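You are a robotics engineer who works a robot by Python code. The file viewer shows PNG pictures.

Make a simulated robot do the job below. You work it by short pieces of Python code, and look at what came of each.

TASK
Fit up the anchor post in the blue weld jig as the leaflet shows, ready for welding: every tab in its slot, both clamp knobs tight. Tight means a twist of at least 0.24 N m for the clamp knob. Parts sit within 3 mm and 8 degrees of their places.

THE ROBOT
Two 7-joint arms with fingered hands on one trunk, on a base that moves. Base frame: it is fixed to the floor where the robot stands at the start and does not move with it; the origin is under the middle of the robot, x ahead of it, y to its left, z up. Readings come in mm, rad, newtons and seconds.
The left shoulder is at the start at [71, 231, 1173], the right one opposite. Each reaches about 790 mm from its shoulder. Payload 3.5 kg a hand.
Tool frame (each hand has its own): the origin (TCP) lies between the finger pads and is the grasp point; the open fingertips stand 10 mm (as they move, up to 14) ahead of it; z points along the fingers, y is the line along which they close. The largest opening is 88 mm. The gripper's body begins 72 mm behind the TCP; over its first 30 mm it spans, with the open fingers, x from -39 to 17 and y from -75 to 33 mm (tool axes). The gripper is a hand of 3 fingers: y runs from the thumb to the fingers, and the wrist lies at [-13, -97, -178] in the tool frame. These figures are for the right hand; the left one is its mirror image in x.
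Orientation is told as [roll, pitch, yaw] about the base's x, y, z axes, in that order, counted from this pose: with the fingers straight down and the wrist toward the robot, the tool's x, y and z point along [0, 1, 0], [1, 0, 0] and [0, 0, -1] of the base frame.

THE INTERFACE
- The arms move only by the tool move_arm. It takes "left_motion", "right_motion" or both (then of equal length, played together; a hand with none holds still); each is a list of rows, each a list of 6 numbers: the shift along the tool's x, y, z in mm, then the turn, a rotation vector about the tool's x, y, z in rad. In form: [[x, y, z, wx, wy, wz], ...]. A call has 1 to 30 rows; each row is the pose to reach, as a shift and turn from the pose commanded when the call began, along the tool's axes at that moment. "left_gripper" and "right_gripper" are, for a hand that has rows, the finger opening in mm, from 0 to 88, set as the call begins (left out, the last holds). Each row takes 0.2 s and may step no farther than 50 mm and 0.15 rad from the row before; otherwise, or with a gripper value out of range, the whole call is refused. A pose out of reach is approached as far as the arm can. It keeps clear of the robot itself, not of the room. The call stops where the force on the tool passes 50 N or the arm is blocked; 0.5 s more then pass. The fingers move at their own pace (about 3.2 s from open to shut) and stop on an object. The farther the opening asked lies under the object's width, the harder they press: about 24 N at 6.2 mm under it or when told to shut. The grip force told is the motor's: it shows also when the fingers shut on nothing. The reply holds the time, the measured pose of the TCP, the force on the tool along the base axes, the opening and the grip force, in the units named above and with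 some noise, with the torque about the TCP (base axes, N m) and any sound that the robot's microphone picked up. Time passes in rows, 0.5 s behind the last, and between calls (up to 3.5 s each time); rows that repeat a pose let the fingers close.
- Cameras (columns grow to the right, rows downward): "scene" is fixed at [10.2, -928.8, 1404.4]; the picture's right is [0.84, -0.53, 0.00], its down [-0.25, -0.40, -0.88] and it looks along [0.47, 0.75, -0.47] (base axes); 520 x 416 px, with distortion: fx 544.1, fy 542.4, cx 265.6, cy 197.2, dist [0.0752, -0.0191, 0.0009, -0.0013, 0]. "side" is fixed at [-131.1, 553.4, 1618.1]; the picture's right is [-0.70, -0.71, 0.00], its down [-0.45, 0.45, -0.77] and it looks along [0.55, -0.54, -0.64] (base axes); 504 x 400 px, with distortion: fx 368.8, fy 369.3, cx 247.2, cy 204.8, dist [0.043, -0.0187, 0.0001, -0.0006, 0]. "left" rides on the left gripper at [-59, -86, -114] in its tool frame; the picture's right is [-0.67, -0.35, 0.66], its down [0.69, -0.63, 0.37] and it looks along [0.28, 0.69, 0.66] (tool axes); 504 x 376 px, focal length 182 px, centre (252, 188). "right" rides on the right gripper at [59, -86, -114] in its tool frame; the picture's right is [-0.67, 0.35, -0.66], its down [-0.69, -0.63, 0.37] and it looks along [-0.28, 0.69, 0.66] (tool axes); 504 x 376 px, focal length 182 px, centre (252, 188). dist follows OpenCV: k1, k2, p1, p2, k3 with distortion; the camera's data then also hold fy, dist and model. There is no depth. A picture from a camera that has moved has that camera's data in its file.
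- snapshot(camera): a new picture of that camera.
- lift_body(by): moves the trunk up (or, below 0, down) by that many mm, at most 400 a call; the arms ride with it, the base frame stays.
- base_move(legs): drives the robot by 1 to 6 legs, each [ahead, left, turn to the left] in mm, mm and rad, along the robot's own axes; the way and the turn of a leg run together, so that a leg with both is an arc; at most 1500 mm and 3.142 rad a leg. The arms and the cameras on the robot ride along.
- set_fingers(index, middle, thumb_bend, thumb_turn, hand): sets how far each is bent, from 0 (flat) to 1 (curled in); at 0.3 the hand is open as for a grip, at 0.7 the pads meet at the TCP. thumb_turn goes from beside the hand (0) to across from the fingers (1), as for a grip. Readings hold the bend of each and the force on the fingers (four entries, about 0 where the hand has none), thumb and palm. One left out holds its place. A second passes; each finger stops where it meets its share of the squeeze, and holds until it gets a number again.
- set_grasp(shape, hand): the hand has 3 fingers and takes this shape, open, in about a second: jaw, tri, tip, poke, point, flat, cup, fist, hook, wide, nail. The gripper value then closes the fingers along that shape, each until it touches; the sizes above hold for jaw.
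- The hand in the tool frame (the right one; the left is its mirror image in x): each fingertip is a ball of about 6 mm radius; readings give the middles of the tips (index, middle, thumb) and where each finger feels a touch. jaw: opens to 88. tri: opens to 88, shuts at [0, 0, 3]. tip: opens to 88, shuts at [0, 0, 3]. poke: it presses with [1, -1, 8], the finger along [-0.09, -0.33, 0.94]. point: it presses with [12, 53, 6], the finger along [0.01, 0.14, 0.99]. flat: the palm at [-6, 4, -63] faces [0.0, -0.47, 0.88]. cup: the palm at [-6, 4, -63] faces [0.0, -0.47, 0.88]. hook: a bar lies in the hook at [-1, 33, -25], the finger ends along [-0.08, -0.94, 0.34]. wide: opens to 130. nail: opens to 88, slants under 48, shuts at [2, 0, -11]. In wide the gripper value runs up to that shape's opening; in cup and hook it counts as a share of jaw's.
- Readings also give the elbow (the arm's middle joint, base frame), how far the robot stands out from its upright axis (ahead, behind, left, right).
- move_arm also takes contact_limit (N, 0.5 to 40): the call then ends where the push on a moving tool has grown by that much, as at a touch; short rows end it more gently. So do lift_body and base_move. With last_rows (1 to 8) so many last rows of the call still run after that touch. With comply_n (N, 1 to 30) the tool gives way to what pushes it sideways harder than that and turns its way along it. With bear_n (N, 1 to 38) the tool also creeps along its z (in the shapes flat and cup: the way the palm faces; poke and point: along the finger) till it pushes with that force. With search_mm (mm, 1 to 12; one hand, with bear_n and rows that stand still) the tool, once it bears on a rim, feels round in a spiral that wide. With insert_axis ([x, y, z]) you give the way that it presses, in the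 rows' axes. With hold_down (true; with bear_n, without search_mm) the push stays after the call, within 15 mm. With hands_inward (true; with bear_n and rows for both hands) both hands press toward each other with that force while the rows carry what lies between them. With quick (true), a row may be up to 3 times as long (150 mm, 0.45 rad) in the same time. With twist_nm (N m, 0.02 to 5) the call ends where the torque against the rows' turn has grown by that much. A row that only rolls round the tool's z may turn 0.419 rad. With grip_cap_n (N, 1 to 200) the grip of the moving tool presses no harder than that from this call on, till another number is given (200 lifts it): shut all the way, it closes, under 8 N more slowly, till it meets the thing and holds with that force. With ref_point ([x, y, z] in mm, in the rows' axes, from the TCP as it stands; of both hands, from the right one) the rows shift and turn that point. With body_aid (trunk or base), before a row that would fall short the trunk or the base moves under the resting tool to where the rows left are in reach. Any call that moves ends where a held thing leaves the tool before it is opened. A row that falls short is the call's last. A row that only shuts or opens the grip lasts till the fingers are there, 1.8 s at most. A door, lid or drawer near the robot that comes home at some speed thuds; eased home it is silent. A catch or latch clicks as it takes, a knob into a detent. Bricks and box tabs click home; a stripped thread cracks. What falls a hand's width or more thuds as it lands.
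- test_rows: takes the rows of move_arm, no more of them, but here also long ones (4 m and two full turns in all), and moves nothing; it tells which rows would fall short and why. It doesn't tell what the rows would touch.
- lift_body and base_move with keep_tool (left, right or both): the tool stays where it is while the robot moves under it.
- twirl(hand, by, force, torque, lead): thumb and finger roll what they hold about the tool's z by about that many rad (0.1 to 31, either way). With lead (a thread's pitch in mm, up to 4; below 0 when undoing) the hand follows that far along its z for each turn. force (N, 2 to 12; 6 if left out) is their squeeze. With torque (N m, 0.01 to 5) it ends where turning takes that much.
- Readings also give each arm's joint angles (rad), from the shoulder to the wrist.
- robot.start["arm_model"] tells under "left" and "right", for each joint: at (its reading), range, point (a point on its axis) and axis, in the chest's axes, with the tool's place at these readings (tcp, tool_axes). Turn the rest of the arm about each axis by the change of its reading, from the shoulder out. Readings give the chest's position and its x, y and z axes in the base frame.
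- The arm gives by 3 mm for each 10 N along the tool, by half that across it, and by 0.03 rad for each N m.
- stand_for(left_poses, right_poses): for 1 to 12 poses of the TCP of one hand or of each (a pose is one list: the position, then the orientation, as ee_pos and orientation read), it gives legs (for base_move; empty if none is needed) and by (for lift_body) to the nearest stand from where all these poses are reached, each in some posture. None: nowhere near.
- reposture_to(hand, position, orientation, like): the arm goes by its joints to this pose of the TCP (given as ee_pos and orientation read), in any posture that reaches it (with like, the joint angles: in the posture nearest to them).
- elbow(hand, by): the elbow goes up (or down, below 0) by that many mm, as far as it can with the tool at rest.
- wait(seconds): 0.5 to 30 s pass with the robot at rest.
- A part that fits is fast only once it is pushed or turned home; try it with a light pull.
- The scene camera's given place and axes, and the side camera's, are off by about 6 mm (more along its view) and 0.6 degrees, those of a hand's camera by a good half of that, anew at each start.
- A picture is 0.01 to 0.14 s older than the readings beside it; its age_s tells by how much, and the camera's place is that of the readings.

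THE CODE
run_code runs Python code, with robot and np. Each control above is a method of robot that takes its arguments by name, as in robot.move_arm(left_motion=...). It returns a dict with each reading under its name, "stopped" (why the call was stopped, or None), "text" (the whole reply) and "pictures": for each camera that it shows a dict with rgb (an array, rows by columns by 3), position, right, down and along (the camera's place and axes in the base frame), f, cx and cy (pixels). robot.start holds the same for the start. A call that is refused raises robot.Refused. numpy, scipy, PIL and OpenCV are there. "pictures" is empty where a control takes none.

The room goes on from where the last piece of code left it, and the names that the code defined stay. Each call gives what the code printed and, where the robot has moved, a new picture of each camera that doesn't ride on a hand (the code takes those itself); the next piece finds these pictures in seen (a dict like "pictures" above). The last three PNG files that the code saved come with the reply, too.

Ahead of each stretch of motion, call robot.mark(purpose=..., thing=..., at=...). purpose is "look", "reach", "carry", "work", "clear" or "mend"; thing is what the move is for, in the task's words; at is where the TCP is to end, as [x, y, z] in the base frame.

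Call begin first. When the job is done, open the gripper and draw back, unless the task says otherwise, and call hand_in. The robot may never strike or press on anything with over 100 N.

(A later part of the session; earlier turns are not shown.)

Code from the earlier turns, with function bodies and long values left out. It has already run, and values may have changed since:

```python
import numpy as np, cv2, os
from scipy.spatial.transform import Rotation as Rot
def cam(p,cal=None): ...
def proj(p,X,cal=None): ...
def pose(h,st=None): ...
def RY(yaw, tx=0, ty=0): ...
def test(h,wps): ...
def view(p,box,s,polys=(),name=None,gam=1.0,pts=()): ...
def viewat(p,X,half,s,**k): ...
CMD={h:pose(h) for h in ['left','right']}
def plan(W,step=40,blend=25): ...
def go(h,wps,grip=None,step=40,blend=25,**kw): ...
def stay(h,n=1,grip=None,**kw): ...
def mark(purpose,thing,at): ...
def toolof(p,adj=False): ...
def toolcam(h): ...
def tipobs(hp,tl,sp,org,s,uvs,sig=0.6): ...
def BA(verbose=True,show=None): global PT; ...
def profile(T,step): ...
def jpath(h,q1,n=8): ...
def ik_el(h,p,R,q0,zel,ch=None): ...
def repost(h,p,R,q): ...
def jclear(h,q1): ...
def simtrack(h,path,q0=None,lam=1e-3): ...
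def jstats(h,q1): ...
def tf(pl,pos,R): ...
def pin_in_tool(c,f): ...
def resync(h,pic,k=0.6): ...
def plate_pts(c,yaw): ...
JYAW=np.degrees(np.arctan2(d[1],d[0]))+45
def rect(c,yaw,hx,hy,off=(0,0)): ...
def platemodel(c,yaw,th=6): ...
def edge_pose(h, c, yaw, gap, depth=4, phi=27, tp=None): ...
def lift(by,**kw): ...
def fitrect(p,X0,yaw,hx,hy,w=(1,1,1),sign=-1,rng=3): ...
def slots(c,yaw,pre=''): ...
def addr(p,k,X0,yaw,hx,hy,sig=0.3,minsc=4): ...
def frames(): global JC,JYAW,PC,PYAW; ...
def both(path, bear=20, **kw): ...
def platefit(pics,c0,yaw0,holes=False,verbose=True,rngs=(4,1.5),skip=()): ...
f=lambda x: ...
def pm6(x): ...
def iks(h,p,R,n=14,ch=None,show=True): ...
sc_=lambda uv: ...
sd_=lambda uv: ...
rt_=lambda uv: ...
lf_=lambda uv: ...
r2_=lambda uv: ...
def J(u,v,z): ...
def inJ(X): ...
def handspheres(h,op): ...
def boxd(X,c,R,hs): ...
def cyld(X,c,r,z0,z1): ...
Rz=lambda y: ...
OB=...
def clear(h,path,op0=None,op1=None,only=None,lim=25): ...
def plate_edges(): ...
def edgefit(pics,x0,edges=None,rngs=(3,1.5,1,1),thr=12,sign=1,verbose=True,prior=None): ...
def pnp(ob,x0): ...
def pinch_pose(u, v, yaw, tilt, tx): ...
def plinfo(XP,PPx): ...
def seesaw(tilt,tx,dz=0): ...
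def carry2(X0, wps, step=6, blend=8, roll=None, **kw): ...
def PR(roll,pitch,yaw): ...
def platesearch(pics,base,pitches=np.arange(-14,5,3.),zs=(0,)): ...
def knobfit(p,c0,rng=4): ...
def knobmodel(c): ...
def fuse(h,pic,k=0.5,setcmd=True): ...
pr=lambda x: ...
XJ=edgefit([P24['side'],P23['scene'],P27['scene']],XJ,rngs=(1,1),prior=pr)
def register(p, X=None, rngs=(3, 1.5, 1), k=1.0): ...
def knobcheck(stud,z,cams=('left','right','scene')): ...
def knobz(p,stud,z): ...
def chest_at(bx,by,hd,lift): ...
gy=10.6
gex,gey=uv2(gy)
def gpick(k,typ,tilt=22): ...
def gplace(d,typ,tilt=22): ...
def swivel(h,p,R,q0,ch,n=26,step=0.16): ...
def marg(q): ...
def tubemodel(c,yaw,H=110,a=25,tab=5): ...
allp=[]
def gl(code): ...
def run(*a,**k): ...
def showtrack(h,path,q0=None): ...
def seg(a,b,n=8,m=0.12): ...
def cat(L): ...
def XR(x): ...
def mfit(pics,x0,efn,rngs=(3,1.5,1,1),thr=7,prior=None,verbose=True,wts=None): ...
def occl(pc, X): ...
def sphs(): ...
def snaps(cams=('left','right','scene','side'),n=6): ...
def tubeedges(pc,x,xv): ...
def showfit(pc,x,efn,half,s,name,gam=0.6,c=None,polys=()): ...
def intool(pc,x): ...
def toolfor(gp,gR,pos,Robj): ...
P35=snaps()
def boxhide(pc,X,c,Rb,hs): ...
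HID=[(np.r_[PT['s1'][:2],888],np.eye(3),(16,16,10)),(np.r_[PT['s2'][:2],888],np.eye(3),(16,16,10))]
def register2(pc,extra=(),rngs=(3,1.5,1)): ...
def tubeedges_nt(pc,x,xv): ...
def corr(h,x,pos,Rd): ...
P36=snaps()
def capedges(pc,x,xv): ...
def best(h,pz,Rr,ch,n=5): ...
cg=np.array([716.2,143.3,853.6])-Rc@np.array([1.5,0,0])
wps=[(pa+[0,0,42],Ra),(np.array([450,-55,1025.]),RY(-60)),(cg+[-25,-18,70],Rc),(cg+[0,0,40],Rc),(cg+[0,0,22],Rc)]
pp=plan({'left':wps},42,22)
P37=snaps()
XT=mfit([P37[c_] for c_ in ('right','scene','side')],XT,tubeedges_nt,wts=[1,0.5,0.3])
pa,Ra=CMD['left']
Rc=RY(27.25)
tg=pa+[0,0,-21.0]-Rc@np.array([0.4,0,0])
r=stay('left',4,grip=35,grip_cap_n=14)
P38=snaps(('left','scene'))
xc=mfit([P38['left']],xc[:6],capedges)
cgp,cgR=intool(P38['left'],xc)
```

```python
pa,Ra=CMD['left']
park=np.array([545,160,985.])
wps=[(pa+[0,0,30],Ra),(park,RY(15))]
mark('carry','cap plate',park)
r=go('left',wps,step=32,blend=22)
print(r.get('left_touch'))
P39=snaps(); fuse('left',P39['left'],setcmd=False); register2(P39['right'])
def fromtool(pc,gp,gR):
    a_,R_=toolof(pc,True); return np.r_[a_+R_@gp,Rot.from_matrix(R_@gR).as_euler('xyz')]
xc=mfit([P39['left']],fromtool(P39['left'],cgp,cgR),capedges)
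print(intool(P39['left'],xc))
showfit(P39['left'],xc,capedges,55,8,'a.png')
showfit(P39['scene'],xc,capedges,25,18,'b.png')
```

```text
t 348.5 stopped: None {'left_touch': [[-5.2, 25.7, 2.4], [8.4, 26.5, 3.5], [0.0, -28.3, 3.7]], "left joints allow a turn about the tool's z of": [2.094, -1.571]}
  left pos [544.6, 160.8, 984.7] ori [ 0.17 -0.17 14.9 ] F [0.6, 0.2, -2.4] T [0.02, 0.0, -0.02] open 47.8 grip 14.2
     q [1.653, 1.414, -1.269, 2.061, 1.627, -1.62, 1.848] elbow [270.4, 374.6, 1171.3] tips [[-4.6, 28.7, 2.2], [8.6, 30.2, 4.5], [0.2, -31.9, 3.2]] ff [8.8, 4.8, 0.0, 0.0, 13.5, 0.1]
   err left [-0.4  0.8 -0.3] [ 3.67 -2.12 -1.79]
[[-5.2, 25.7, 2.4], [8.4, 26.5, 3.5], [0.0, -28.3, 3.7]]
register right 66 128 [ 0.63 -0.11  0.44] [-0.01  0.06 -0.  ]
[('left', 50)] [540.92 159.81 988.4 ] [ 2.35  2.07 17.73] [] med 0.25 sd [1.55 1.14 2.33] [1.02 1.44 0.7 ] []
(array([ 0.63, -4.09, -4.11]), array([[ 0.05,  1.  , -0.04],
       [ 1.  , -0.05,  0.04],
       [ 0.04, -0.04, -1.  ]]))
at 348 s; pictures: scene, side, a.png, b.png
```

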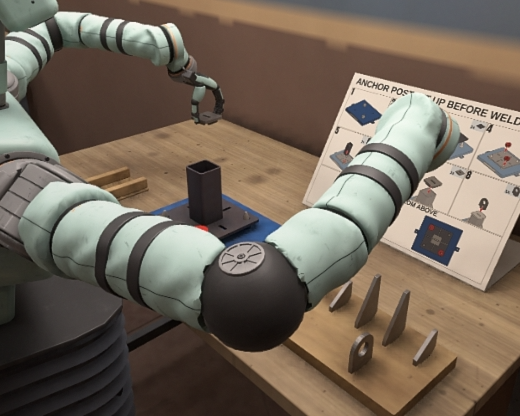

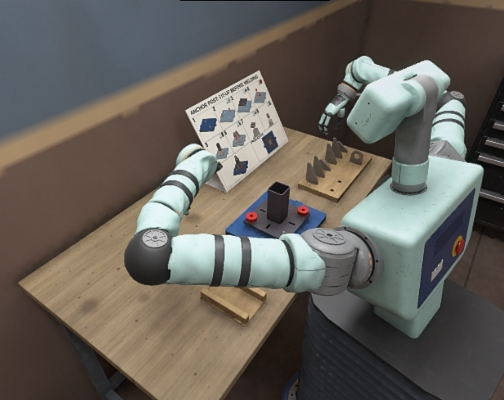

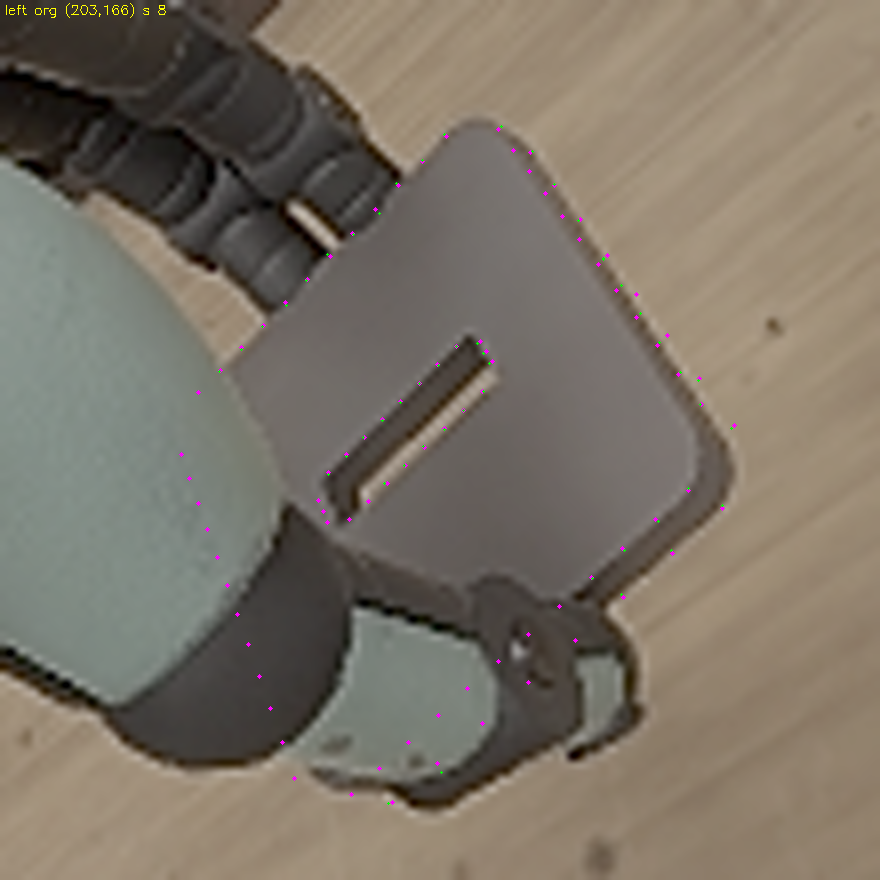

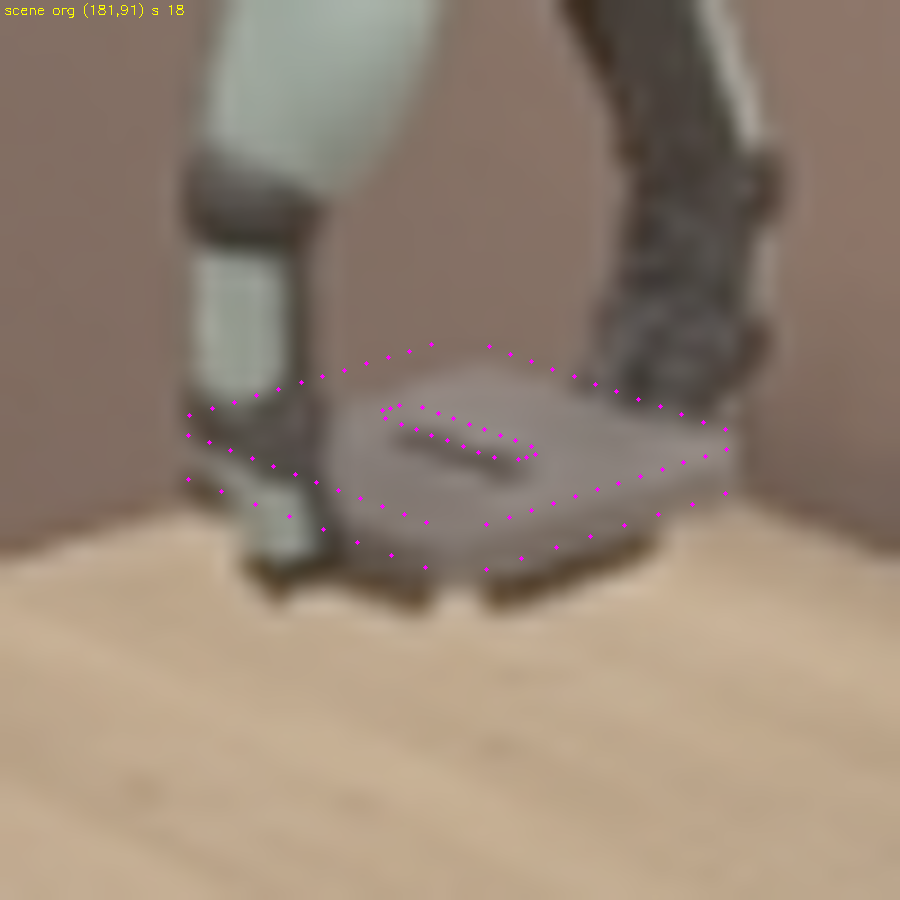

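```python
mark('reach','first tall gusset',gpick('g1','A',22)[0])
r=lift(190,keep_tool='both')
P40=snaps()
print(CMD)
view(P40['right'],(0,0,504,376),2,name='a.png',gam=0.8)
viewat(P40['left'],pose('left')[0],55,8,name='b.png',gam=0.6)
```

```text
t 352.0 stopped: None {'left_touch': [[-5.3, 25.5, 3.1], [9.6, 25.1, 4.0], [0.1, -28.0, 3.1]]}
  left pos [544.3, 159.2, 982.7] ori [ 0.17 -0.06 14.9 ] F [0.4, 0.3, -1.6] T [-0.01, -0.01, 0.0] open 47.7 grip 13.8
     q [1.194, 1.051, -1.477, 1.703, 1.066, -1.218, 1.841] elbow [260.7, 338.0, 1269.6] tips [[-4.6, 28.7, 2.2], [8.6, 30.2, 4.5], [0.2, -31.9, 3.2]] ff [8.0, 4.9, 0.1, 0.1, 12.8, 0.1]
  right pos [479.5, -441.0, 1007.1] ori [-0.46 -0.06 75.  ] F [0.1, 0.3, -0.8] T [0.02, 0.0, 0.0] open 27.1 grip 0.1
     q [0.649, 1.136, -0.618, 1.405, 2.265, -1.443, -0.747] elbow [175.2, -584.3, 1207.4] tips [[6.5, 19.4, 2.1], [-9.3, 18.6, 3.5], [0.0, -20.0, 1.5]] ff [0.0, 0.0, 0.0, 0.0, 0.0, 0.0]
[-15.8, -97.6, 1294.0] [0.9997, 0.0003, -0.0243] [-368.0, 86.0]
{'left': (array([545., 160., 985.]), array([[-0.26,  0.97,  0.  ],
       [ 0.97,  0.26, -0.  ],
       [-0.  ,  0.  , -1.  ]])), 'right': (array([ 478.35, -441.9 , 1008.66]), array([[-0.97,  0.26,  0.01],
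       [ 0.26,  0.97, -0.  ],
       [-0.01,  0.  , -1.  ]]))}
at 352 s; pictures: scene, side, a.png, b.png
```

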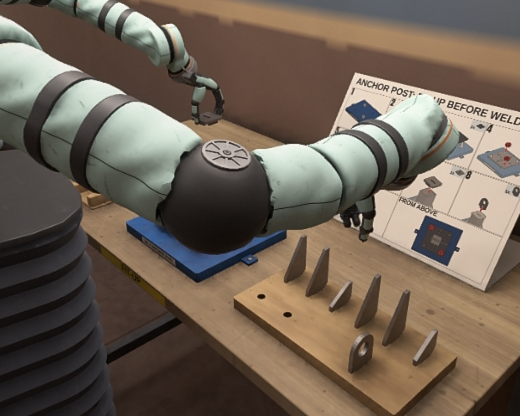

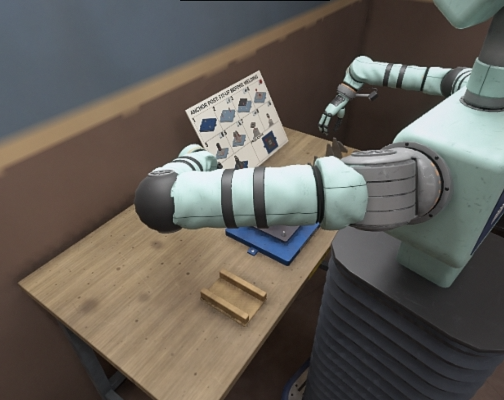

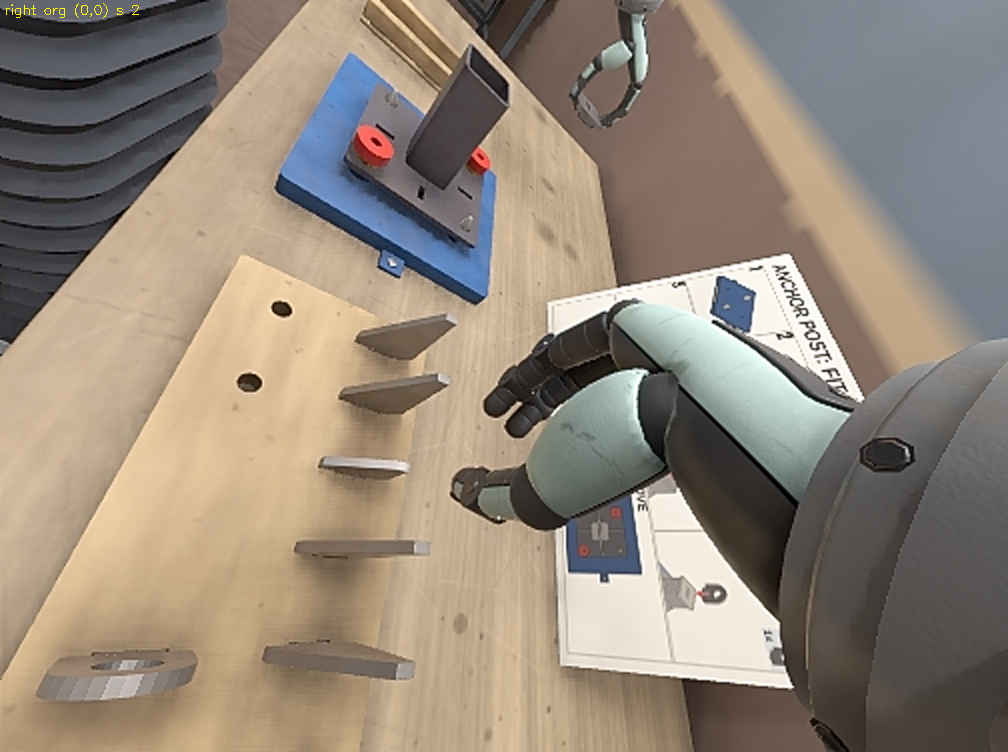

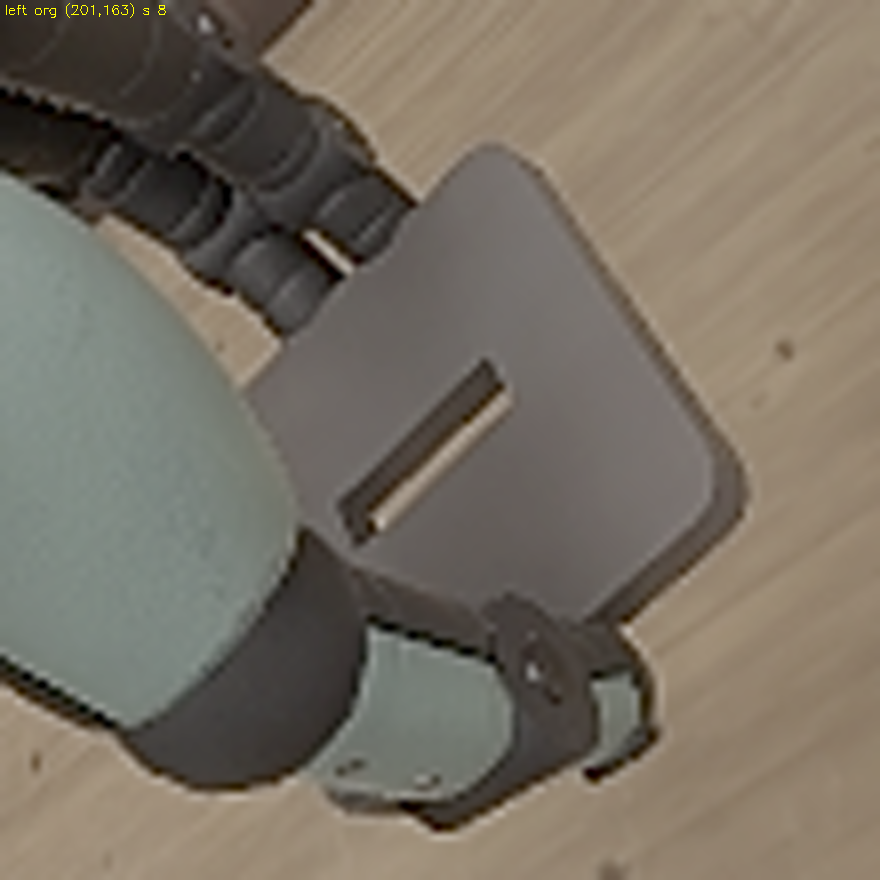

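```python
fuse('right',P40['right'],k=1); fuse('left',P40['left'],k=1); register2(P40['right'])
GP=[76.0,50.0,8.0,8.0,8.0,3.0]  # H, base, top width, toe height, snipe, half thickness ; origin at the foot of the vertical edge, x toward the tube
def gprof(prm):
    H,B,tw,toe,sn,ht=prm
    return np.array([[0,sn],[0,H],[-tw,H],[-B,toe],[-B,0],[-sn,0]]),ht
def prismedges(pc,xv,prof,ht,profv,dens=3.0,skip=()):
    t=XR(xv).T@(cam(pc)[1]-xv[:3]); L=[]; n=len(prof); sy=np.sign(t[1]); face=abs(t[1])>ht+3
    vis=[]
    for i in range(n):
        d=profv[(i+1)%n]-profv[i]; nn=np.array([d[1],-d[0]])/np.linalg.norm(d); vis.append((t[[0,2]]-profv[i])@nn/np.linalg.norm(t))
    for i in range(n):
        if i in skip: continue
        a,b=prof[i],prof[(i+1)%n]; m=max(2,int(np.linalg.norm(profv[(i+1)%n]-profv[i])/dens)); mg=min(0.3,0.8/m)
        if vis[i]>0: L.append(seg([a[0],-sy*ht,a[1]],[b[0],-sy*ht,b[1]],m,mg))
        if vis[i]<=0 and face or vis[i]>0.4: L.append(seg([a[0],sy*ht,a[1]],[b[0],sy*ht,b[1]],m,mg))
        if (vis[i]>0)!=(vis[i-1]>0): L.append(seg([a[0],-ht,a[1]],[a[0],ht,a[1]],3,0.25))
    return cat(L)
def gedges(pc,x,xv):
    prof,ht=gprof(list(x[6:])+GP[len(x)-6:]); profv,_=gprof(list(xv[6:])+GP[len(x)-6:])
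    return prismedges(pc,xv,prof,ht,profv)
def gmodel(x,tab=0):
    prof,ht=gprof(list(x[6:])+GP[len(x)-6:])
    if tab: prof=np.vstack([prof[:5],[[-35.5,0],[-35.5,-tab],[-15.5,-tab],[-15.5,0]],prof[5:]])
    pr_=np.vstack([prof,prof[:1]]); out=[np.c_[pr_[:,0],np.full(len(pr_),s*ht),pr_[:,1]]@XR(x).T+x[:3] for s in (1,-1)]
    return [(out[0],0),(out[1],2)]
XG={k_:np.r_[(PT[k_]+4*gex)[:2],860,0,0,np.radians(gy)] for k_ in ('g1','g2','g3','g4')}
pol=sum([gmodel(v_) for v_ in XG.values()],[])
view(P40['right'],(120,140,250,350),5,polys=pol,name='a.png',gam=0.8)
view(P40['scene'],(275,225,425,365),7,polys=pol,name='b.png',gam=0.8)
viewat(P36['left'],XG['g1'][:3]+[-20,0,30],40,12,polys=pol,name='c.png',gam=0.7)
for k_,c_,w_ in allp:
    R_,t_=cam(w_); z_=(PT['g1']-t_)@R_[:,2]; uv=proj(w_,PT['g1'])
    if c_=='right' and z_>0 and 0<uv[0]<504 and 0<uv[1]<376 and z_<300: print(k_,c_,uv.round(),round(z_),t_.round())
```

```text
register right 66 128 [-0.39 -0.27 -1.12] [-0.01  0.    0.01]
P2 right [298. 164.] 203 [ 282. -316. 1026.]
P3 right [333. 145.] 179 [ 279. -316.  987.]
P4 right [337. 143.] 176 [ 279. -315.  983.]
P5 right [272. 178.] 234 [ 279. -315. 1069.]
P9 right [297.  94.] 172 [ 288. -374.  989.]
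P23 right [437.  26.] 105 [ 478. -171. 1022.]
P24 right [262. 250.] 250 [ 306. -408. 1121.]
P27 right [263. 248.] 250 [ 306. -409. 1120.]
P28 right [263. 249.] 249 [ 306. -408. 1120.]
P29 right [263. 248.] 250 [ 306. -409. 1121.]
P30 right [263. 249.] 248 [ 306. -407. 1119.]
P31 right [225. 160.] 265 [ 400. -507. 1120.]
PK right [226. 159.] 265 [ 401. -508. 1120.]
at 352 s; pictures: a.png, b.png, c.png
```

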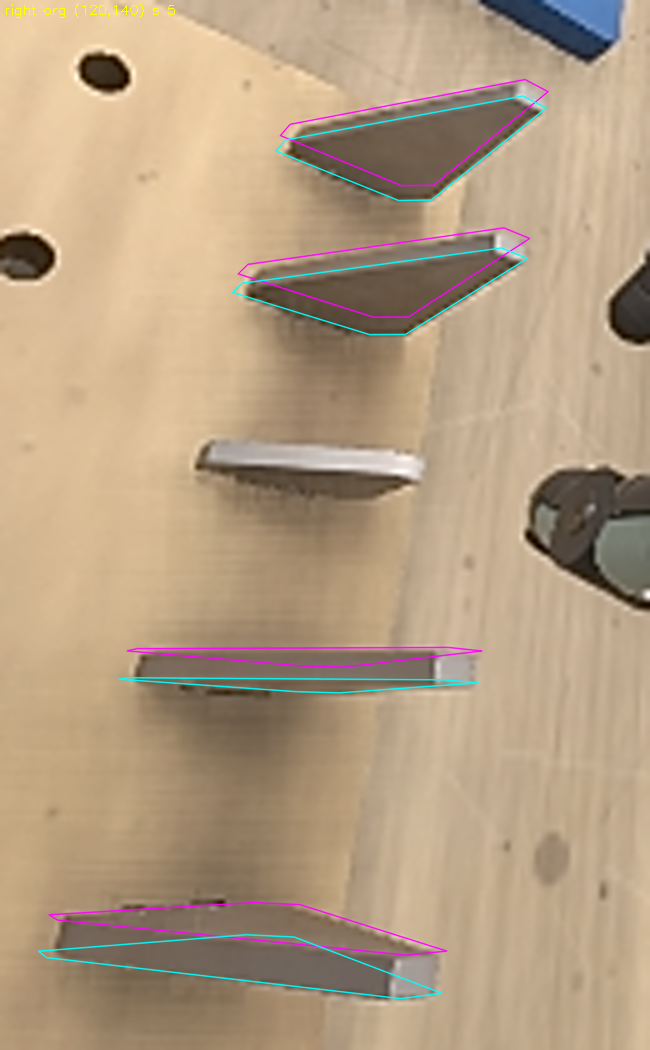

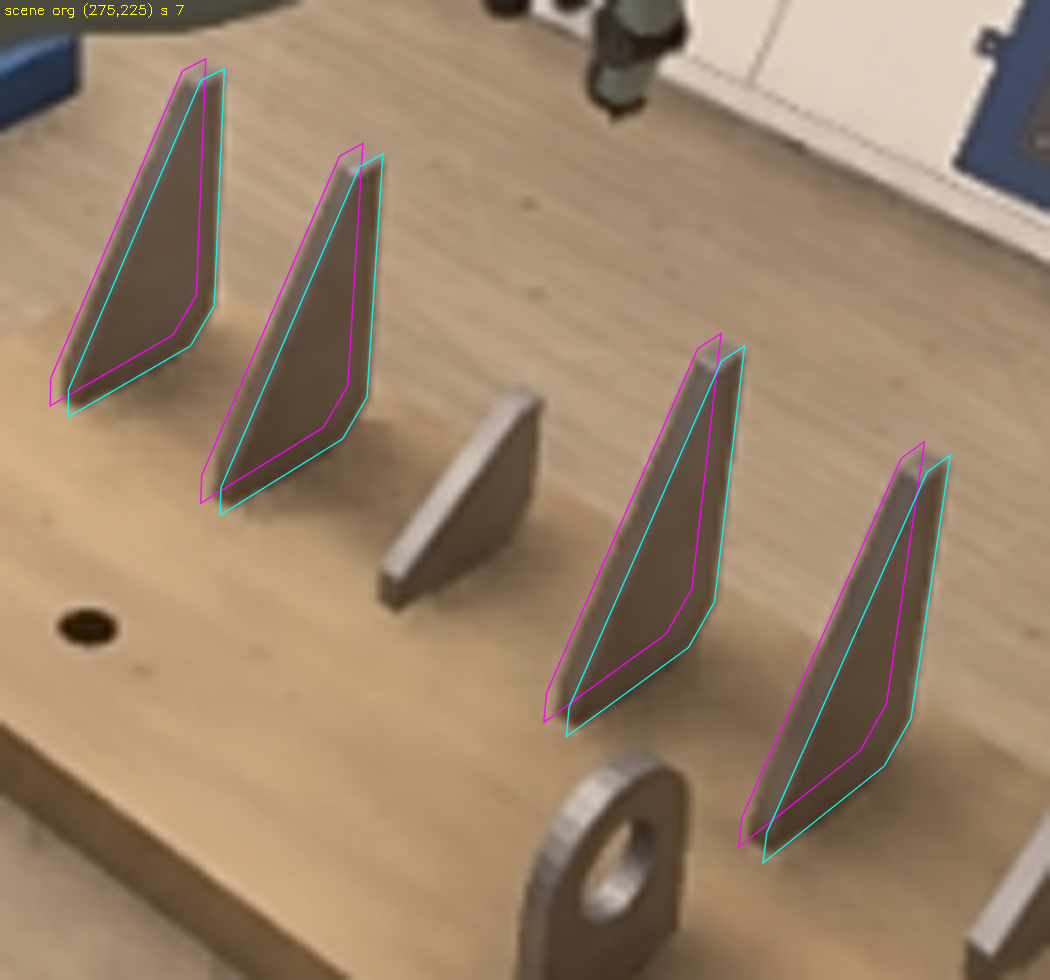

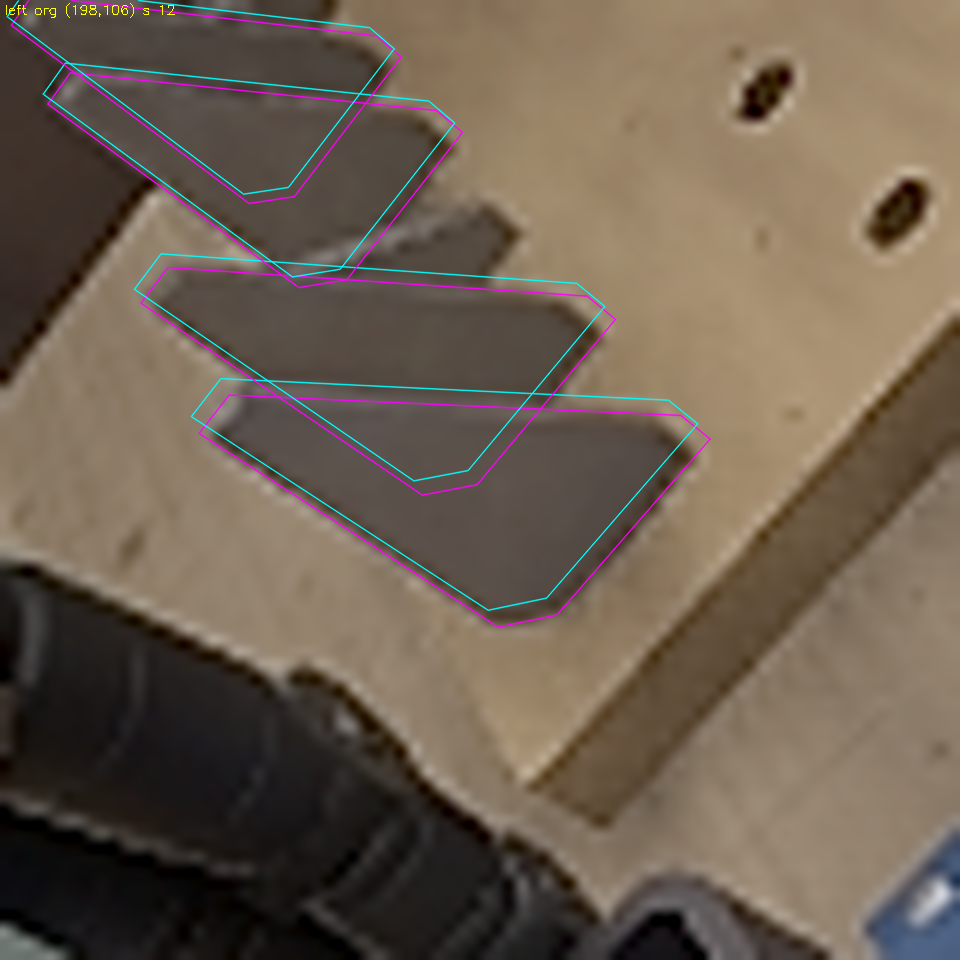

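```python
GP=[74.5,46.5,8,8,8,3.0]
res_=[]
for k_ in XG:
    pcs=[P40['right'],P40['scene']]+([P36['left'],P35['left']] if k_=='g1' else [])
    x_=mfit(pcs,np.r_[XG[k_][:6],GP],gedges,rngs=(2,1.5,1,1),prior=lambda x:np.r_[x[3:5]*300,(x[2]-859.8)*2]); res_.append(x_)
showfit(P36['left'],res_[0],gedges,30,15,'a.png',0.7)
showfit(P40['scene'],res_[3],gedges,40,12,'b.png',0.7)
showfit(P40['right'],res_[3],gedges,50,9,'c.png',0.7)
```

```text
[('right', 100), ('scene', 100), ('left', 69), ('left', 72)] [ 476.32 -323.69  859.52] [ 0.01 -0.01 10.29] [74.6  46.24  9.03 10.18  8.56  2.9 ] med 0.10 sd [0.15 0.2  0.3 ] [0.09 0.09 0.42] [0.44 0.28 0.36 0.73 0.64 0.1 ]
[('right', 99), ('scene', 100)] [ 484.06 -374.38  859.78] [-0.01  0.01  8.93] [75.93 45.2   8.48 10.26 10.33  2.86] med 0.10 sd [0.46 0.64 0.24] [0.1  0.09 1.03] [0.79 0.65 0.51 1.22 1.17 0.09]
[('right', 90), ('scene', 102)] [ 502.6  -471.36  859.63] [-0.07  0.01  9.88] [75.62 45.81  8.57 10.01  8.15  2.91] med 0.11 sd [0.35 0.24 0.4 ] [0.16 0.1  0.36] [0.66 0.55 0.73 1.38 1.65 0.06]
[('right', 91), ('scene', 100)] [ 511.53 -520.19  859.72] [ 0.03  0.   10.48] [75.26 46.17  8.6  10.92  8.19  2.95] med 0.10 sd [0.25 0.11 0.27] [0.08 0.09 0.18] [0.5  0.36 0.67 1.07 1.51 0.05]
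at 352 s; pictures: a.png, b.png, c.png
```

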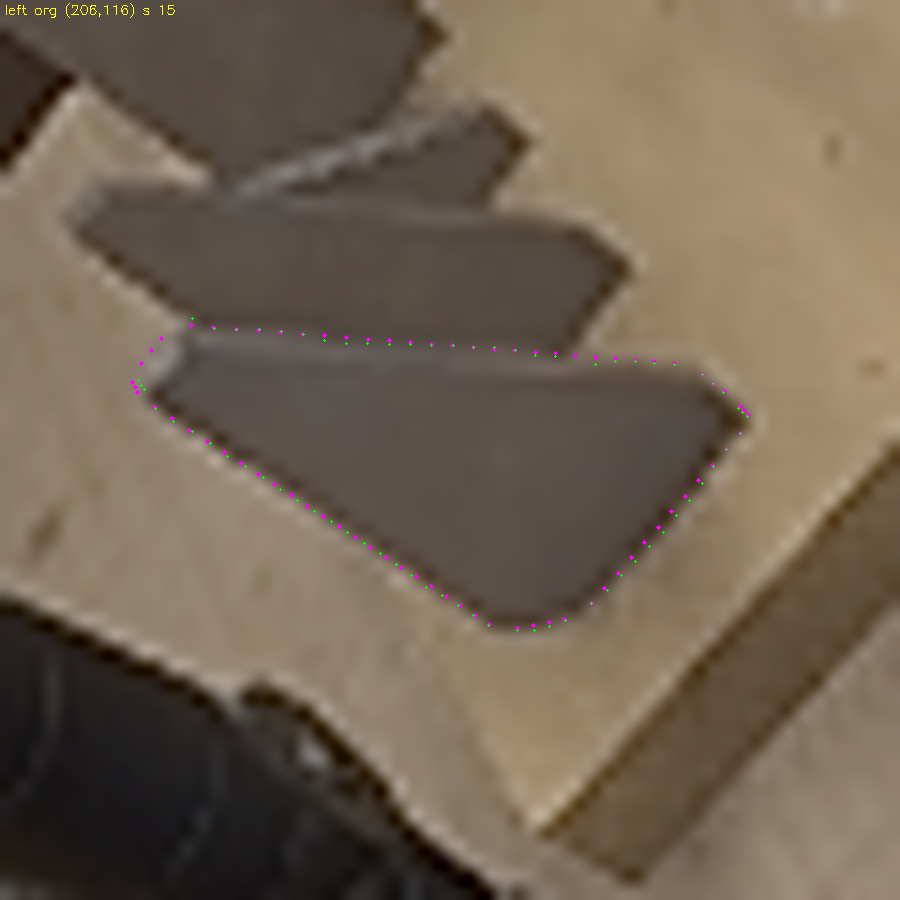

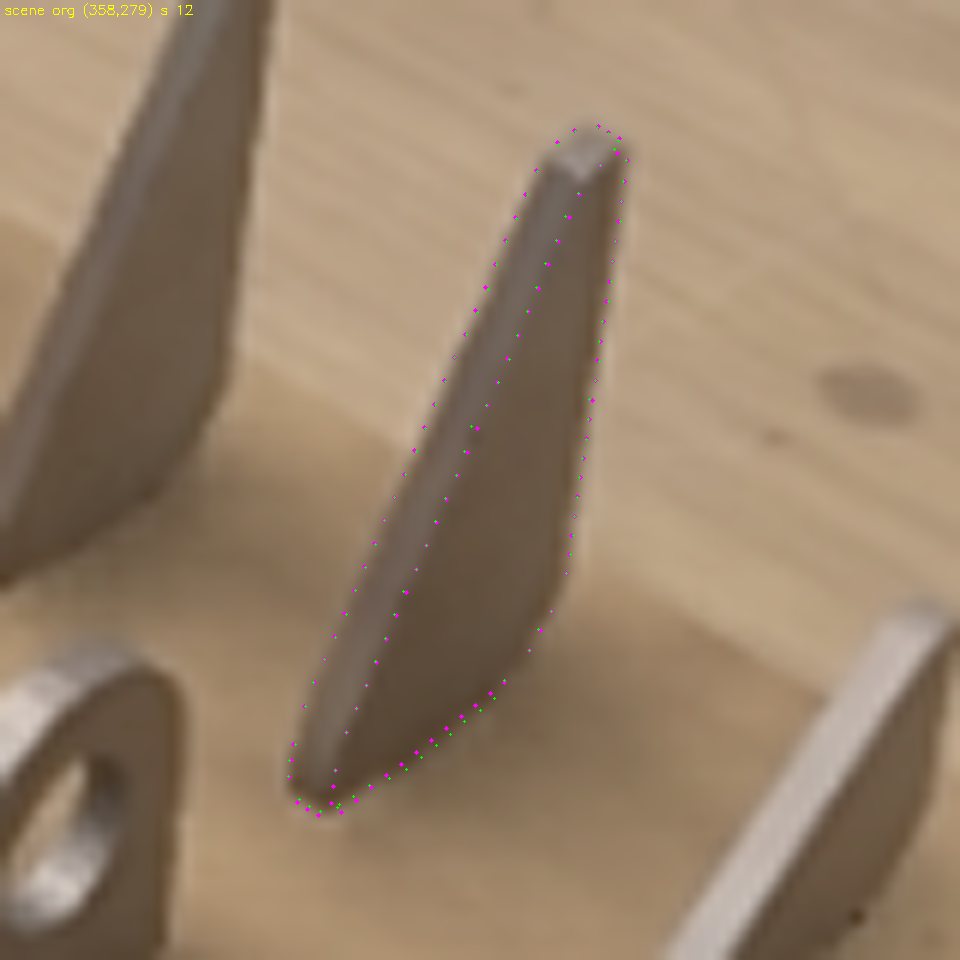

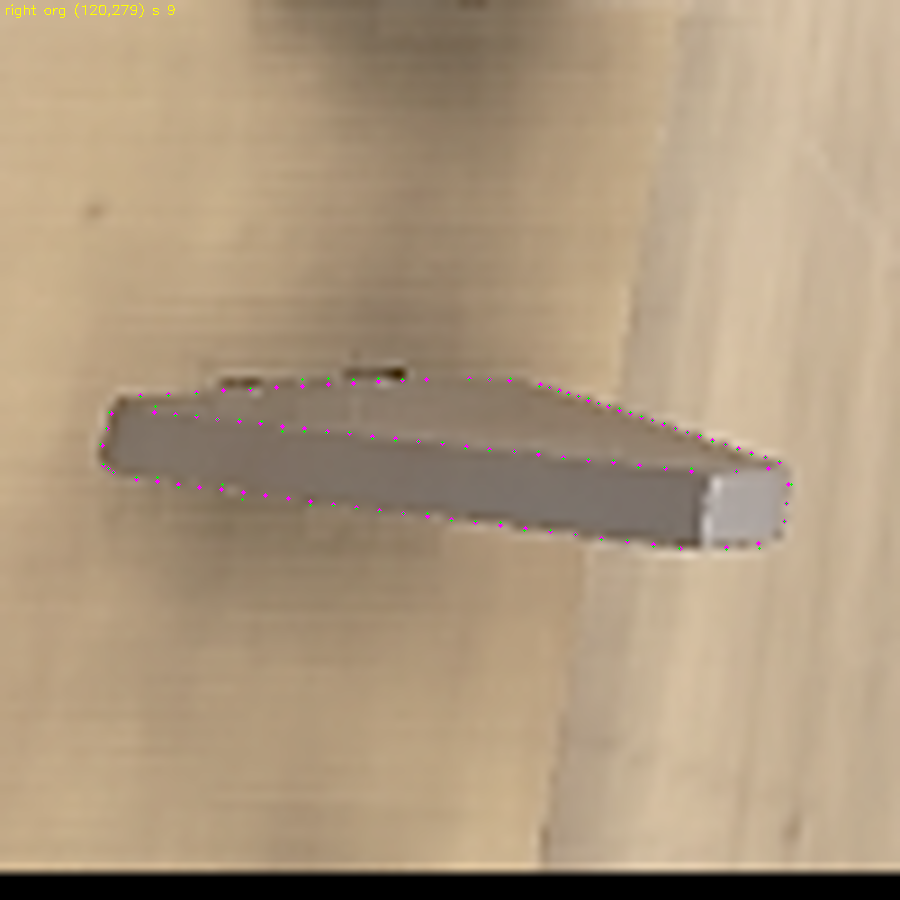

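```python
GP=[75.0,46.0,9.0,10.0,8.0,2.95]
def polyd(P2_,prof):
    d=np.full(len(P2_),1e9); ins=np.ones(len(P2_),bool)
    for i in range(len(prof)):
        a=prof[i]; e=prof[(i+1)%len(prof)]-a; s=np.clip((P2_-a)@e/(e@e),0,1)
        d=np.minimum(d,np.linalg.norm(P2_-a-s[:,None]*e,axis=1)); ins&=((P2_-a)@np.array([e[1],-e[0]])<=0)
    return np.where(ins,-d,d)
def gd(X,x):
    Y=(X-x[:3])@XR(x); q=np.c_[polyd(Y[:,[0,2]],gprof(GP)[0]),np.abs(Y[:,1])-3]
    return np.linalg.norm(np.maximum(q,0),axis=1)+np.minimum(q.max(1),0)
for k_,xy in zip(XG,[(475.8,-323.6),(484.7,-372.9),(502.6,-471.2),(511.6,-520.3)]):
    XG[k_]=np.r_[xy,859.7,0,0,np.radians(10.35)]; OB[k_]=(lambda X,k_=k_:gd(X,XG[k_]))
def gslot(d,gap=25.4): return np.r_[XJ[:3]-gap*Rz(JYAW+d)[:,0],0,0,np.radians(JYAW+d)]
def ggrip(x,typ,tilt,du,hh):
    Rr=XR(x)@(RY(90,0,-tilt) if typ=='A' else RY(-90,0,tilt)); return x[:3]+XR(x)@[-du,0,hh],Rr
for typ,tilt,du,hh in [('A',22,19,42),('A',18,20,42),('A',25,20,42),('A',22,19,45),('B',12,16,42),('B',16,16.5,42),('B',20,17,42),('B',16,15.5,45)]:
    pz,Rr=ggrip(np.zeros(6),typ,tilt,du,hh); tp=np.array([[5,0,3],[-9,0,3],[0,0,3]])@Rr.T+pz
    print(typ,tilt,du,hh,'tips',tp[:,[0,2]].round(1).tolist(),polyd(tp[:,[0,2]],gprof(GP)[0]))
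    for op in (4,24):
        S_=handspheres('right',op)
        out={}
        pz,Rr=ggrip(gslot(0),typ,tilt,du,hh); X=S_[:,:3]@Rr.T+pz
        for n_,f_ in [('tube',OB['tube']),('k1',OB['st1']),('gl',lambda X:gd(X,gslot(90))),('gr',lambda X:gd(X,gslot(-90)))]:
            d_=f_(X)-S_[:,3]; out[n_]=(round(d_.min(),1),S_[d_.argmin(),:3].round().tolist())
        for n_,(a_,b_) in {'nb+':('g2','g1'),'nb-':('g1','g2')}.items():
            pz,Rr=ggrip(XG[a_],typ,tilt,du,hh); X=S_[:,:3]@Rr.T+pz; d_=OB[b_](X)-S_[:,3]; out[n_]=(round(d_.min(),1),S_[d_.argmin(),:3].round().tolist())
        print('    ',op,{k_:(float(v_[0]),v_[1]) for k_,v_ in out.items()})
```

```text
A 22 19 42 tips [[-22.5, 37.3], [-9.5, 42.6], [-17.9, 39.2]] [-6.88 -9.53 -9.99]
     4 {'tube': (3.5, [-10.0, 6.0, 3.0]), 'k1': (31.1, [1.0, -15.0, -10.0]), 'gl': (37.8, [0.0, -13.0, -7.0]), 'gr': (28.1, [-11.0, 18.0, -8.0]), 'nb+': (6.6, [-13.0, 33.0, -25.0]), 'nb-': (18.0, [-2.0, -25.0, -34.0])}
     24 {'tube': (3.6, [-9.0, 16.0, 3.0]), 'k1': (25.6, [0.0, -16.0, 2.0]), 'gl': (34.9, [0.0, -16.0, 2.0]), 'gr': (26.7, [-10.0, 19.0, -0.0]), 'nb+': (2.6, [-13.0, 38.0, -27.0]), 'nb-': (14.2, [-1.0, -26.0, -26.0])}
A 18 20 42 tips [[-23.8, 37.6], [-10.5, 41.9], [-19.1, 39.1]] [ -5.61 -10.51  -8.98]
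     4 {'tube': (4.5, [-10.0, 6.0, 3.0]), 'k1': (31.2, [0.0, -13.0, -7.0]), 'gl': (38.2, [1.0, -15.0, -10.0]), 'gr': (28.1, [-12.0, 22.0, -13.0]), 'nb+': (6.4, [-13.0, 33.0, -25.0]), 'nb-': (17.5, [-2.0, -25.0, -34.0])}
     24 {'tube': (4.5, [-9.0, 16.0, 3.0]), 'k1': (25.3, [0.0, -16.0, 2.0]), 'gl': (36.0, [0.0, -16.0, 2.0]), 'gr': (27.3, [-10.0, 22.0, -3.0]), 'nb+': (2.1, [-13.0, 38.0, -27.0]), 'nb-': (14.0, [-1.0, -26.0, -26.0])}
A 25 20 42 tips [[-23.3, 37.2], [-10.6, 43.1], [-18.7, 39.3]] [ -6.32 -10.58  -9.21]
     4 {'tube': (4.6, [-10.0, 6.0, 3.0]), 'k1': (30.7, [1.0, -15.0, -10.0]), 'gl': (39.0, [0.0, -10.0, -4.0]), 'gr': (29.7, [-11.0, 18.0, -8.0]), 'nb+': (7.3, [-13.0, 33.0, -25.0]), 'nb-': (18.9, [-1.0, -22.0, -26.0])}
     24 {'tube': (4.7, [-9.0, 16.0, 3.0]), 'k1': (25.4, [0.0, -16.0, 2.0]), 'gl': (35.8, [0.0, -16.0, 2.0]), 'gr': (27.9, [-9.0, 16.0, 3.0]), 'nb+': (3.9, [-13.0, 38.0, -27.0]), 'nb-': (14.7, [-1.0, -24.0, -18.0])}
A 22 19 45 tips [[-22.5, 40.3], [-9.5, 45.6], [-17.9, 42.2]] [-5.4  -9.53 -8.5 ]
     4 {'tube': (3.5, [-10.0, 6.0, 3.0]), 'k1': (33.4, [0.0, -13.0, -7.0]), 'gl': (37.8, [0.0, -13.0, -7.0]), 'gr': (28.1, [-11.0, 18.0, -8.0]), 'nb+': (7.0, [-13.0, 33.0, -25.0]), 'nb-': (18.7, [-1.0, -22.0, -26.0])}
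     24 {'tube': (3.6, [-9.0, 16.0, 3.0]), 'k1': (27.7, [0.0, -16.0, 2.0]), 'gl': (34.9, [0.0, -16.0, 2.0]), 'gr': (26.7, [-10.0, 19.0, -0.0]), 'nb+': (3.4, [-13.0, 38.0, -27.0]), 'nb-': (14.7, [-1.0, -24.0, -18.0])}
B 12 16 42 tips [[-10.5, 40.1], [-24.2, 37.2], [-15.4, 39.1]] [-10.49  -5.51 -12.24]
     4 {'tube': (4.8, [5.0, 6.0, 3.0]), 'k1': (28.1, [-11.0, 18.0, -8.0]), 'gl': (27.6, [9.0, 27.0, -30.0]), 'gr': (32.3, [1.0, -15.0, -10.0]), 'nb+': (15.4, [-2.0, -25.0, -34.0]), 'nb-': (12.7, [9.0, 27.0, -30.0])}
     24 {'tube': (5.0, [5.0, 16.0, 3.0]), 'k1': (22.5, [-10.0, 19.0, -0.0]), 'gl': (27.8, [5.0, 21.0, -3.0]), 'gr': (31.8, [-0.0, -22.0, -11.0]), 'nb+': (12.4, [-1.0, -26.0, -26.0]), 'nb-': (7.9, [9.0, 32.0, -31.0])}
B 16 16.5 42 tips [[-10.9, 40.5], [-24.3, 36.6], [-15.7, 39.1]] [-10.87  -5.66 -11.95]
     4 {'tube': (5.2, [5.0, 6.0, 3.0]), 'k1': (27.3, [-11.0, 18.0, -8.0]), 'gl': (29.9, [7.0, 22.0, -19.0]), 'gr': (33.5, [1.0, -15.0, -10.0]), 'nb+': (16.6, [-2.0, -25.0, -34.0]), 'nb-': (13.2, [9.0, 27.0, -30.0])}
     24 {'tube': (5.4, [5.0, 16.0, 3.0]), 'k1': (22.0, [-10.0, 19.0, -0.0]), 'gl': (28.5, [5.0, 19.0, -0.0]), 'gr': (32.6, [-0.0, -17.0, -1.0]), 'nb+': (13.0, [-1.0, -26.0, -26.0]), 'nb-': (8.6, [9.0, 32.0, -31.0])}
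B 20 17 42 tips [[-11.3, 40.9], [-24.4, 36.1], [-16.0, 39.2]] [-11.28  -5.83 -11.66]
     4 {'tube': (5.6, [5.0, 6.0, 3.0]), 'k1': (26.5, [-11.0, 18.0, -8.0]), 'gl': (31.2, [5.0, 18.0, -7.0]), 'gr': (34.6, [1.0, -15.0, -10.0]), 'nb+': (17.6, [-1.0, -22.0, -26.0]), 'nb-': (13.8, [9.0, 27.0, -30.0])}
     24 {'tube': (5.8, [5.0, 16.0, 3.0]), 'k1': (21.4, [-10.0, 22.0, -3.0]), 'gl': (29.0, [5.0, 16.0, 3.0]), 'gr': (33.0, [0.0, -16.0, 2.0]), 'nb+': (13.8, [-1.0, -26.0, -26.0]), 'nb-': (9.6, [9.0, 32.0, -31.0])}
B 16 15.5 45 tips [[-9.9, 43.5], [-23.3, 39.6], [-14.7, 42.1]] [ -9.87  -5.05 -11.34]
     4 {'tube': (4.2, [5.0, 6.0, 3.0]), 'k1': (29.8, [-11.0, 18.0, -8.0]), 'gl': (28.9, [7.0, 22.0, -19.0]), 'gr': (32.5, [1.0, -15.0, -10.0]), 'nb+': (17.0, [-2.0, -25.0, -34.0]), 'nb-': (13.3, [9.0, 27.0, -30.0])}
     24 {'tube': (4.4, [5.0, 16.0, 3.0]), 'k1': (24.3, [-10.0, 19.0, -0.0]), 'gl': (27.5, [5.0, 19.0, -0.0]), 'gr': (31.6, [-0.0, -17.0, -1.0]), 'nb+': (13.3, [-1.0, -26.0, -26.0]), 'nb-': (8.9, [9.0, 32.0, -31.0])}
at 352 s; pictures: none, as the robot has not moved
```

```python
GA=('A',22,19.5,42); GB=('B',14,16.0,42)
XS={'sh1':np.r_[(XG['g2'][:3]+XG['g3'][:3])/2],'sh2':XG['g4'][:3]+(XG['g4'][:3]-XG['g3'][:3])}
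for k_ in XS: OB[k_]=(lambda X,k_=k_:boxd(X,XS[k_]+Rz(10.35)@[-23,0,20],Rz(10.35),np.array([23,3,20.])))
OB['eye']=lambda X:boxd(X,np.array([425,-520,887.]),Rz(10.35),np.array([24,6,28.]))
pg,Rg=ggrip(XG['g1'],*GA)
wps=[(pg-75*Rg[:,2]+[0,-8,0],Rg),(pg-55*Rg[:,2],Rg),(pg,Rg)]
pp=plan({'right':wps},30,15)
clear('right',pp['right'],27,24,lim=40); run(pp,dry=True); qe=showtrack('right',pp['right'])
pl,Rl=ggrip(gslot(0),*GA)
print(test('right',wps+[(pg+[0,0,70],Rg),(pl+[-30,-60,50],Rl),(pl+[0,0,20],Rl),(pl,Rl)])['text'])
```

```text
right {'g1': (5.5, 10, [0.0, -16.0, 2.0]), 'g2': (14.4, 11, [-1.0, -24.0, -18.0])}
12 rows every row is in reach
right fingertips at the last pose, as now bent (base frame): [[449.0, -310.0, 897.0], [463.0, -307.0, 903.0], [461.0, -347.0, 900.0]]
[ 476. -436. 1005.] [ 0.64  1.13 -0.61  1.41  2.25 -1.43 -0.78] [ 179. -584. 1205.]
[ 471. -424. 1001.] [ 0.6   1.13 -0.6   1.47  2.22 -1.4  -0.82] [ 173. -585. 1200.]
[ 463. -408.  996.] [ 0.56  1.12 -0.58  1.55  2.17 -1.35 -0.87] [ 165. -586. 1192.]
[ 455. -392.  990.] [ 0.52  1.11 -0.56  1.62  2.13 -1.31 -0.93] [ 158. -586. 1185.]
[ 447. -376.  984.] [ 0.48  1.09 -0.55  1.68  2.07 -1.27 -0.99] [ 152. -586. 1177.]
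[ 439. -361.  978.] [ 0.44  1.08 -0.54  1.74  2.02 -1.24 -1.05] [ 146. -584. 1168.]
[ 432. -345.  972.] [ 0.41  1.05 -0.54  1.78  1.97 -1.21 -1.1 ] [ 142. -581. 1159.]
[ 436. -333.  954.] [ 0.41  0.99 -0.56  1.75  1.92 -1.2  -1.15] [ 146. -571. 1145.]
[ 446. -329.  929.] [ 0.42  0.93 -0.58  1.66  1.89 -1.19 -1.21] [ 152. -558. 1131.]
[ 452. -328.  912.] [ 0.43  0.88 -0.59  1.59  1.88 -1.18 -1.25] [ 156. -549. 1122.]
[ 456. -327.  904.] [ 0.43  0.86 -0.6   1.56  1.88 -1.18 -1.28] [ 158. -544. 1118.]
[ 457. -327.  902.] [ 0.43  0.86 -0.6   1.55  1.88 -1.18 -1.29] [ 159. -543. 1117.]
every row is in reach
right fingertips at the last pose, as now bent (base frame): [[353.0, -85.0, 915.0], [368.0, -82.0, 921.0], [365.0, -123.0, 918.0]]
at 352 s; pictures: scene, side
```

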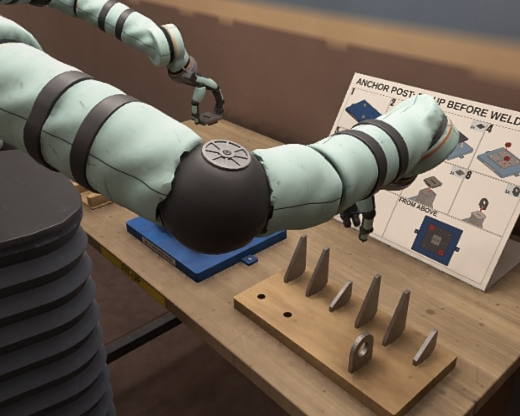

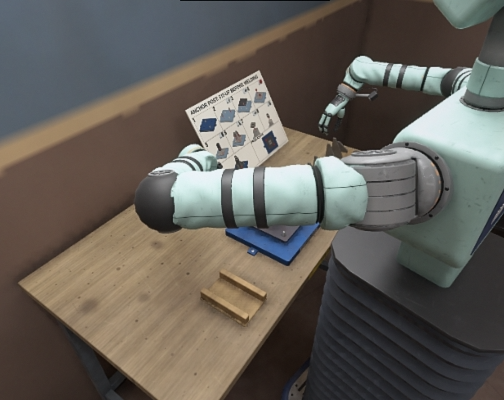

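```python
wps=[(pg-75*Rg[:,2]+[0,-8,0],Rg),(pg-55*Rg[:,2],Rg),(pg-5*Rg[:,2],Rg)]
mark('reach','first tall gusset',pg)
r=go('right',wps,step=30,blend=15)
def glook(k_):
    D=snaps(('right','scene')); fuse('right',D['right'])
    x0=XG[k_]
    x_=mfit([D['right']],x0,gedges,rngs=(4,2,1.5,1),prior=lambda x:np.r_[(x[:3]-x0[:3])*0.4,(x[3:6]-x0[3:6])*60])
    print('seen - known',(x_[:3]-x0[:3])@XR(x0),np.degrees(x_[3:]-x0[3:]))
    showfit(D['right'],x_,gedges,60,8,'a.png',0.7); showfit(D['scene'],x0,gedges,50,9,'b.png',0.7)
    return D,x_
P41,xg=glook('g1')
```

```text
t 354.6 stopped: None {'left_touch': [[-5.0, 25.9, 3.0], [9.3, 26.3, 3.1], [0.2, -27.2, 2.7]], "right joints allow a turn about the tool's z of": [1.92, -4.363]}
  right pos [454.0, -327.4, 907.0] ori [-21.94   0.11 100.1 ] F [-0.2, -0.1, -0.4] T [-0.01, -0.04, -0.02] open 27.2 grip 0.1
     q [0.431, 0.876, -0.597, 1.59, 1.869, -1.176, -1.25] elbow [155.0, -549.7, 1120.6] tips [[6.5, 19.4, 2.1], [-9.3, 18.6, 3.5], [0.0, -20.0, 1.5]] ff [0.0, 0.0, 0.1, 0.0, 0.1, 0.1]
   err right [-0.77  0.04  0.66] [-2.14  0.6  -4.44]
[('right', 56)] [ 476.21 -323.18  859.37] [ 0.01  0.17 10.11] [] med 0.11 sd [0.5  0.61 0.94] [0.33 0.47 0.43] []
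seen - known [ 0.48  0.34 -0.33] [ 0.01  0.17 -0.24]
at 355 s; pictures: scene, side, a.png, b.png
```

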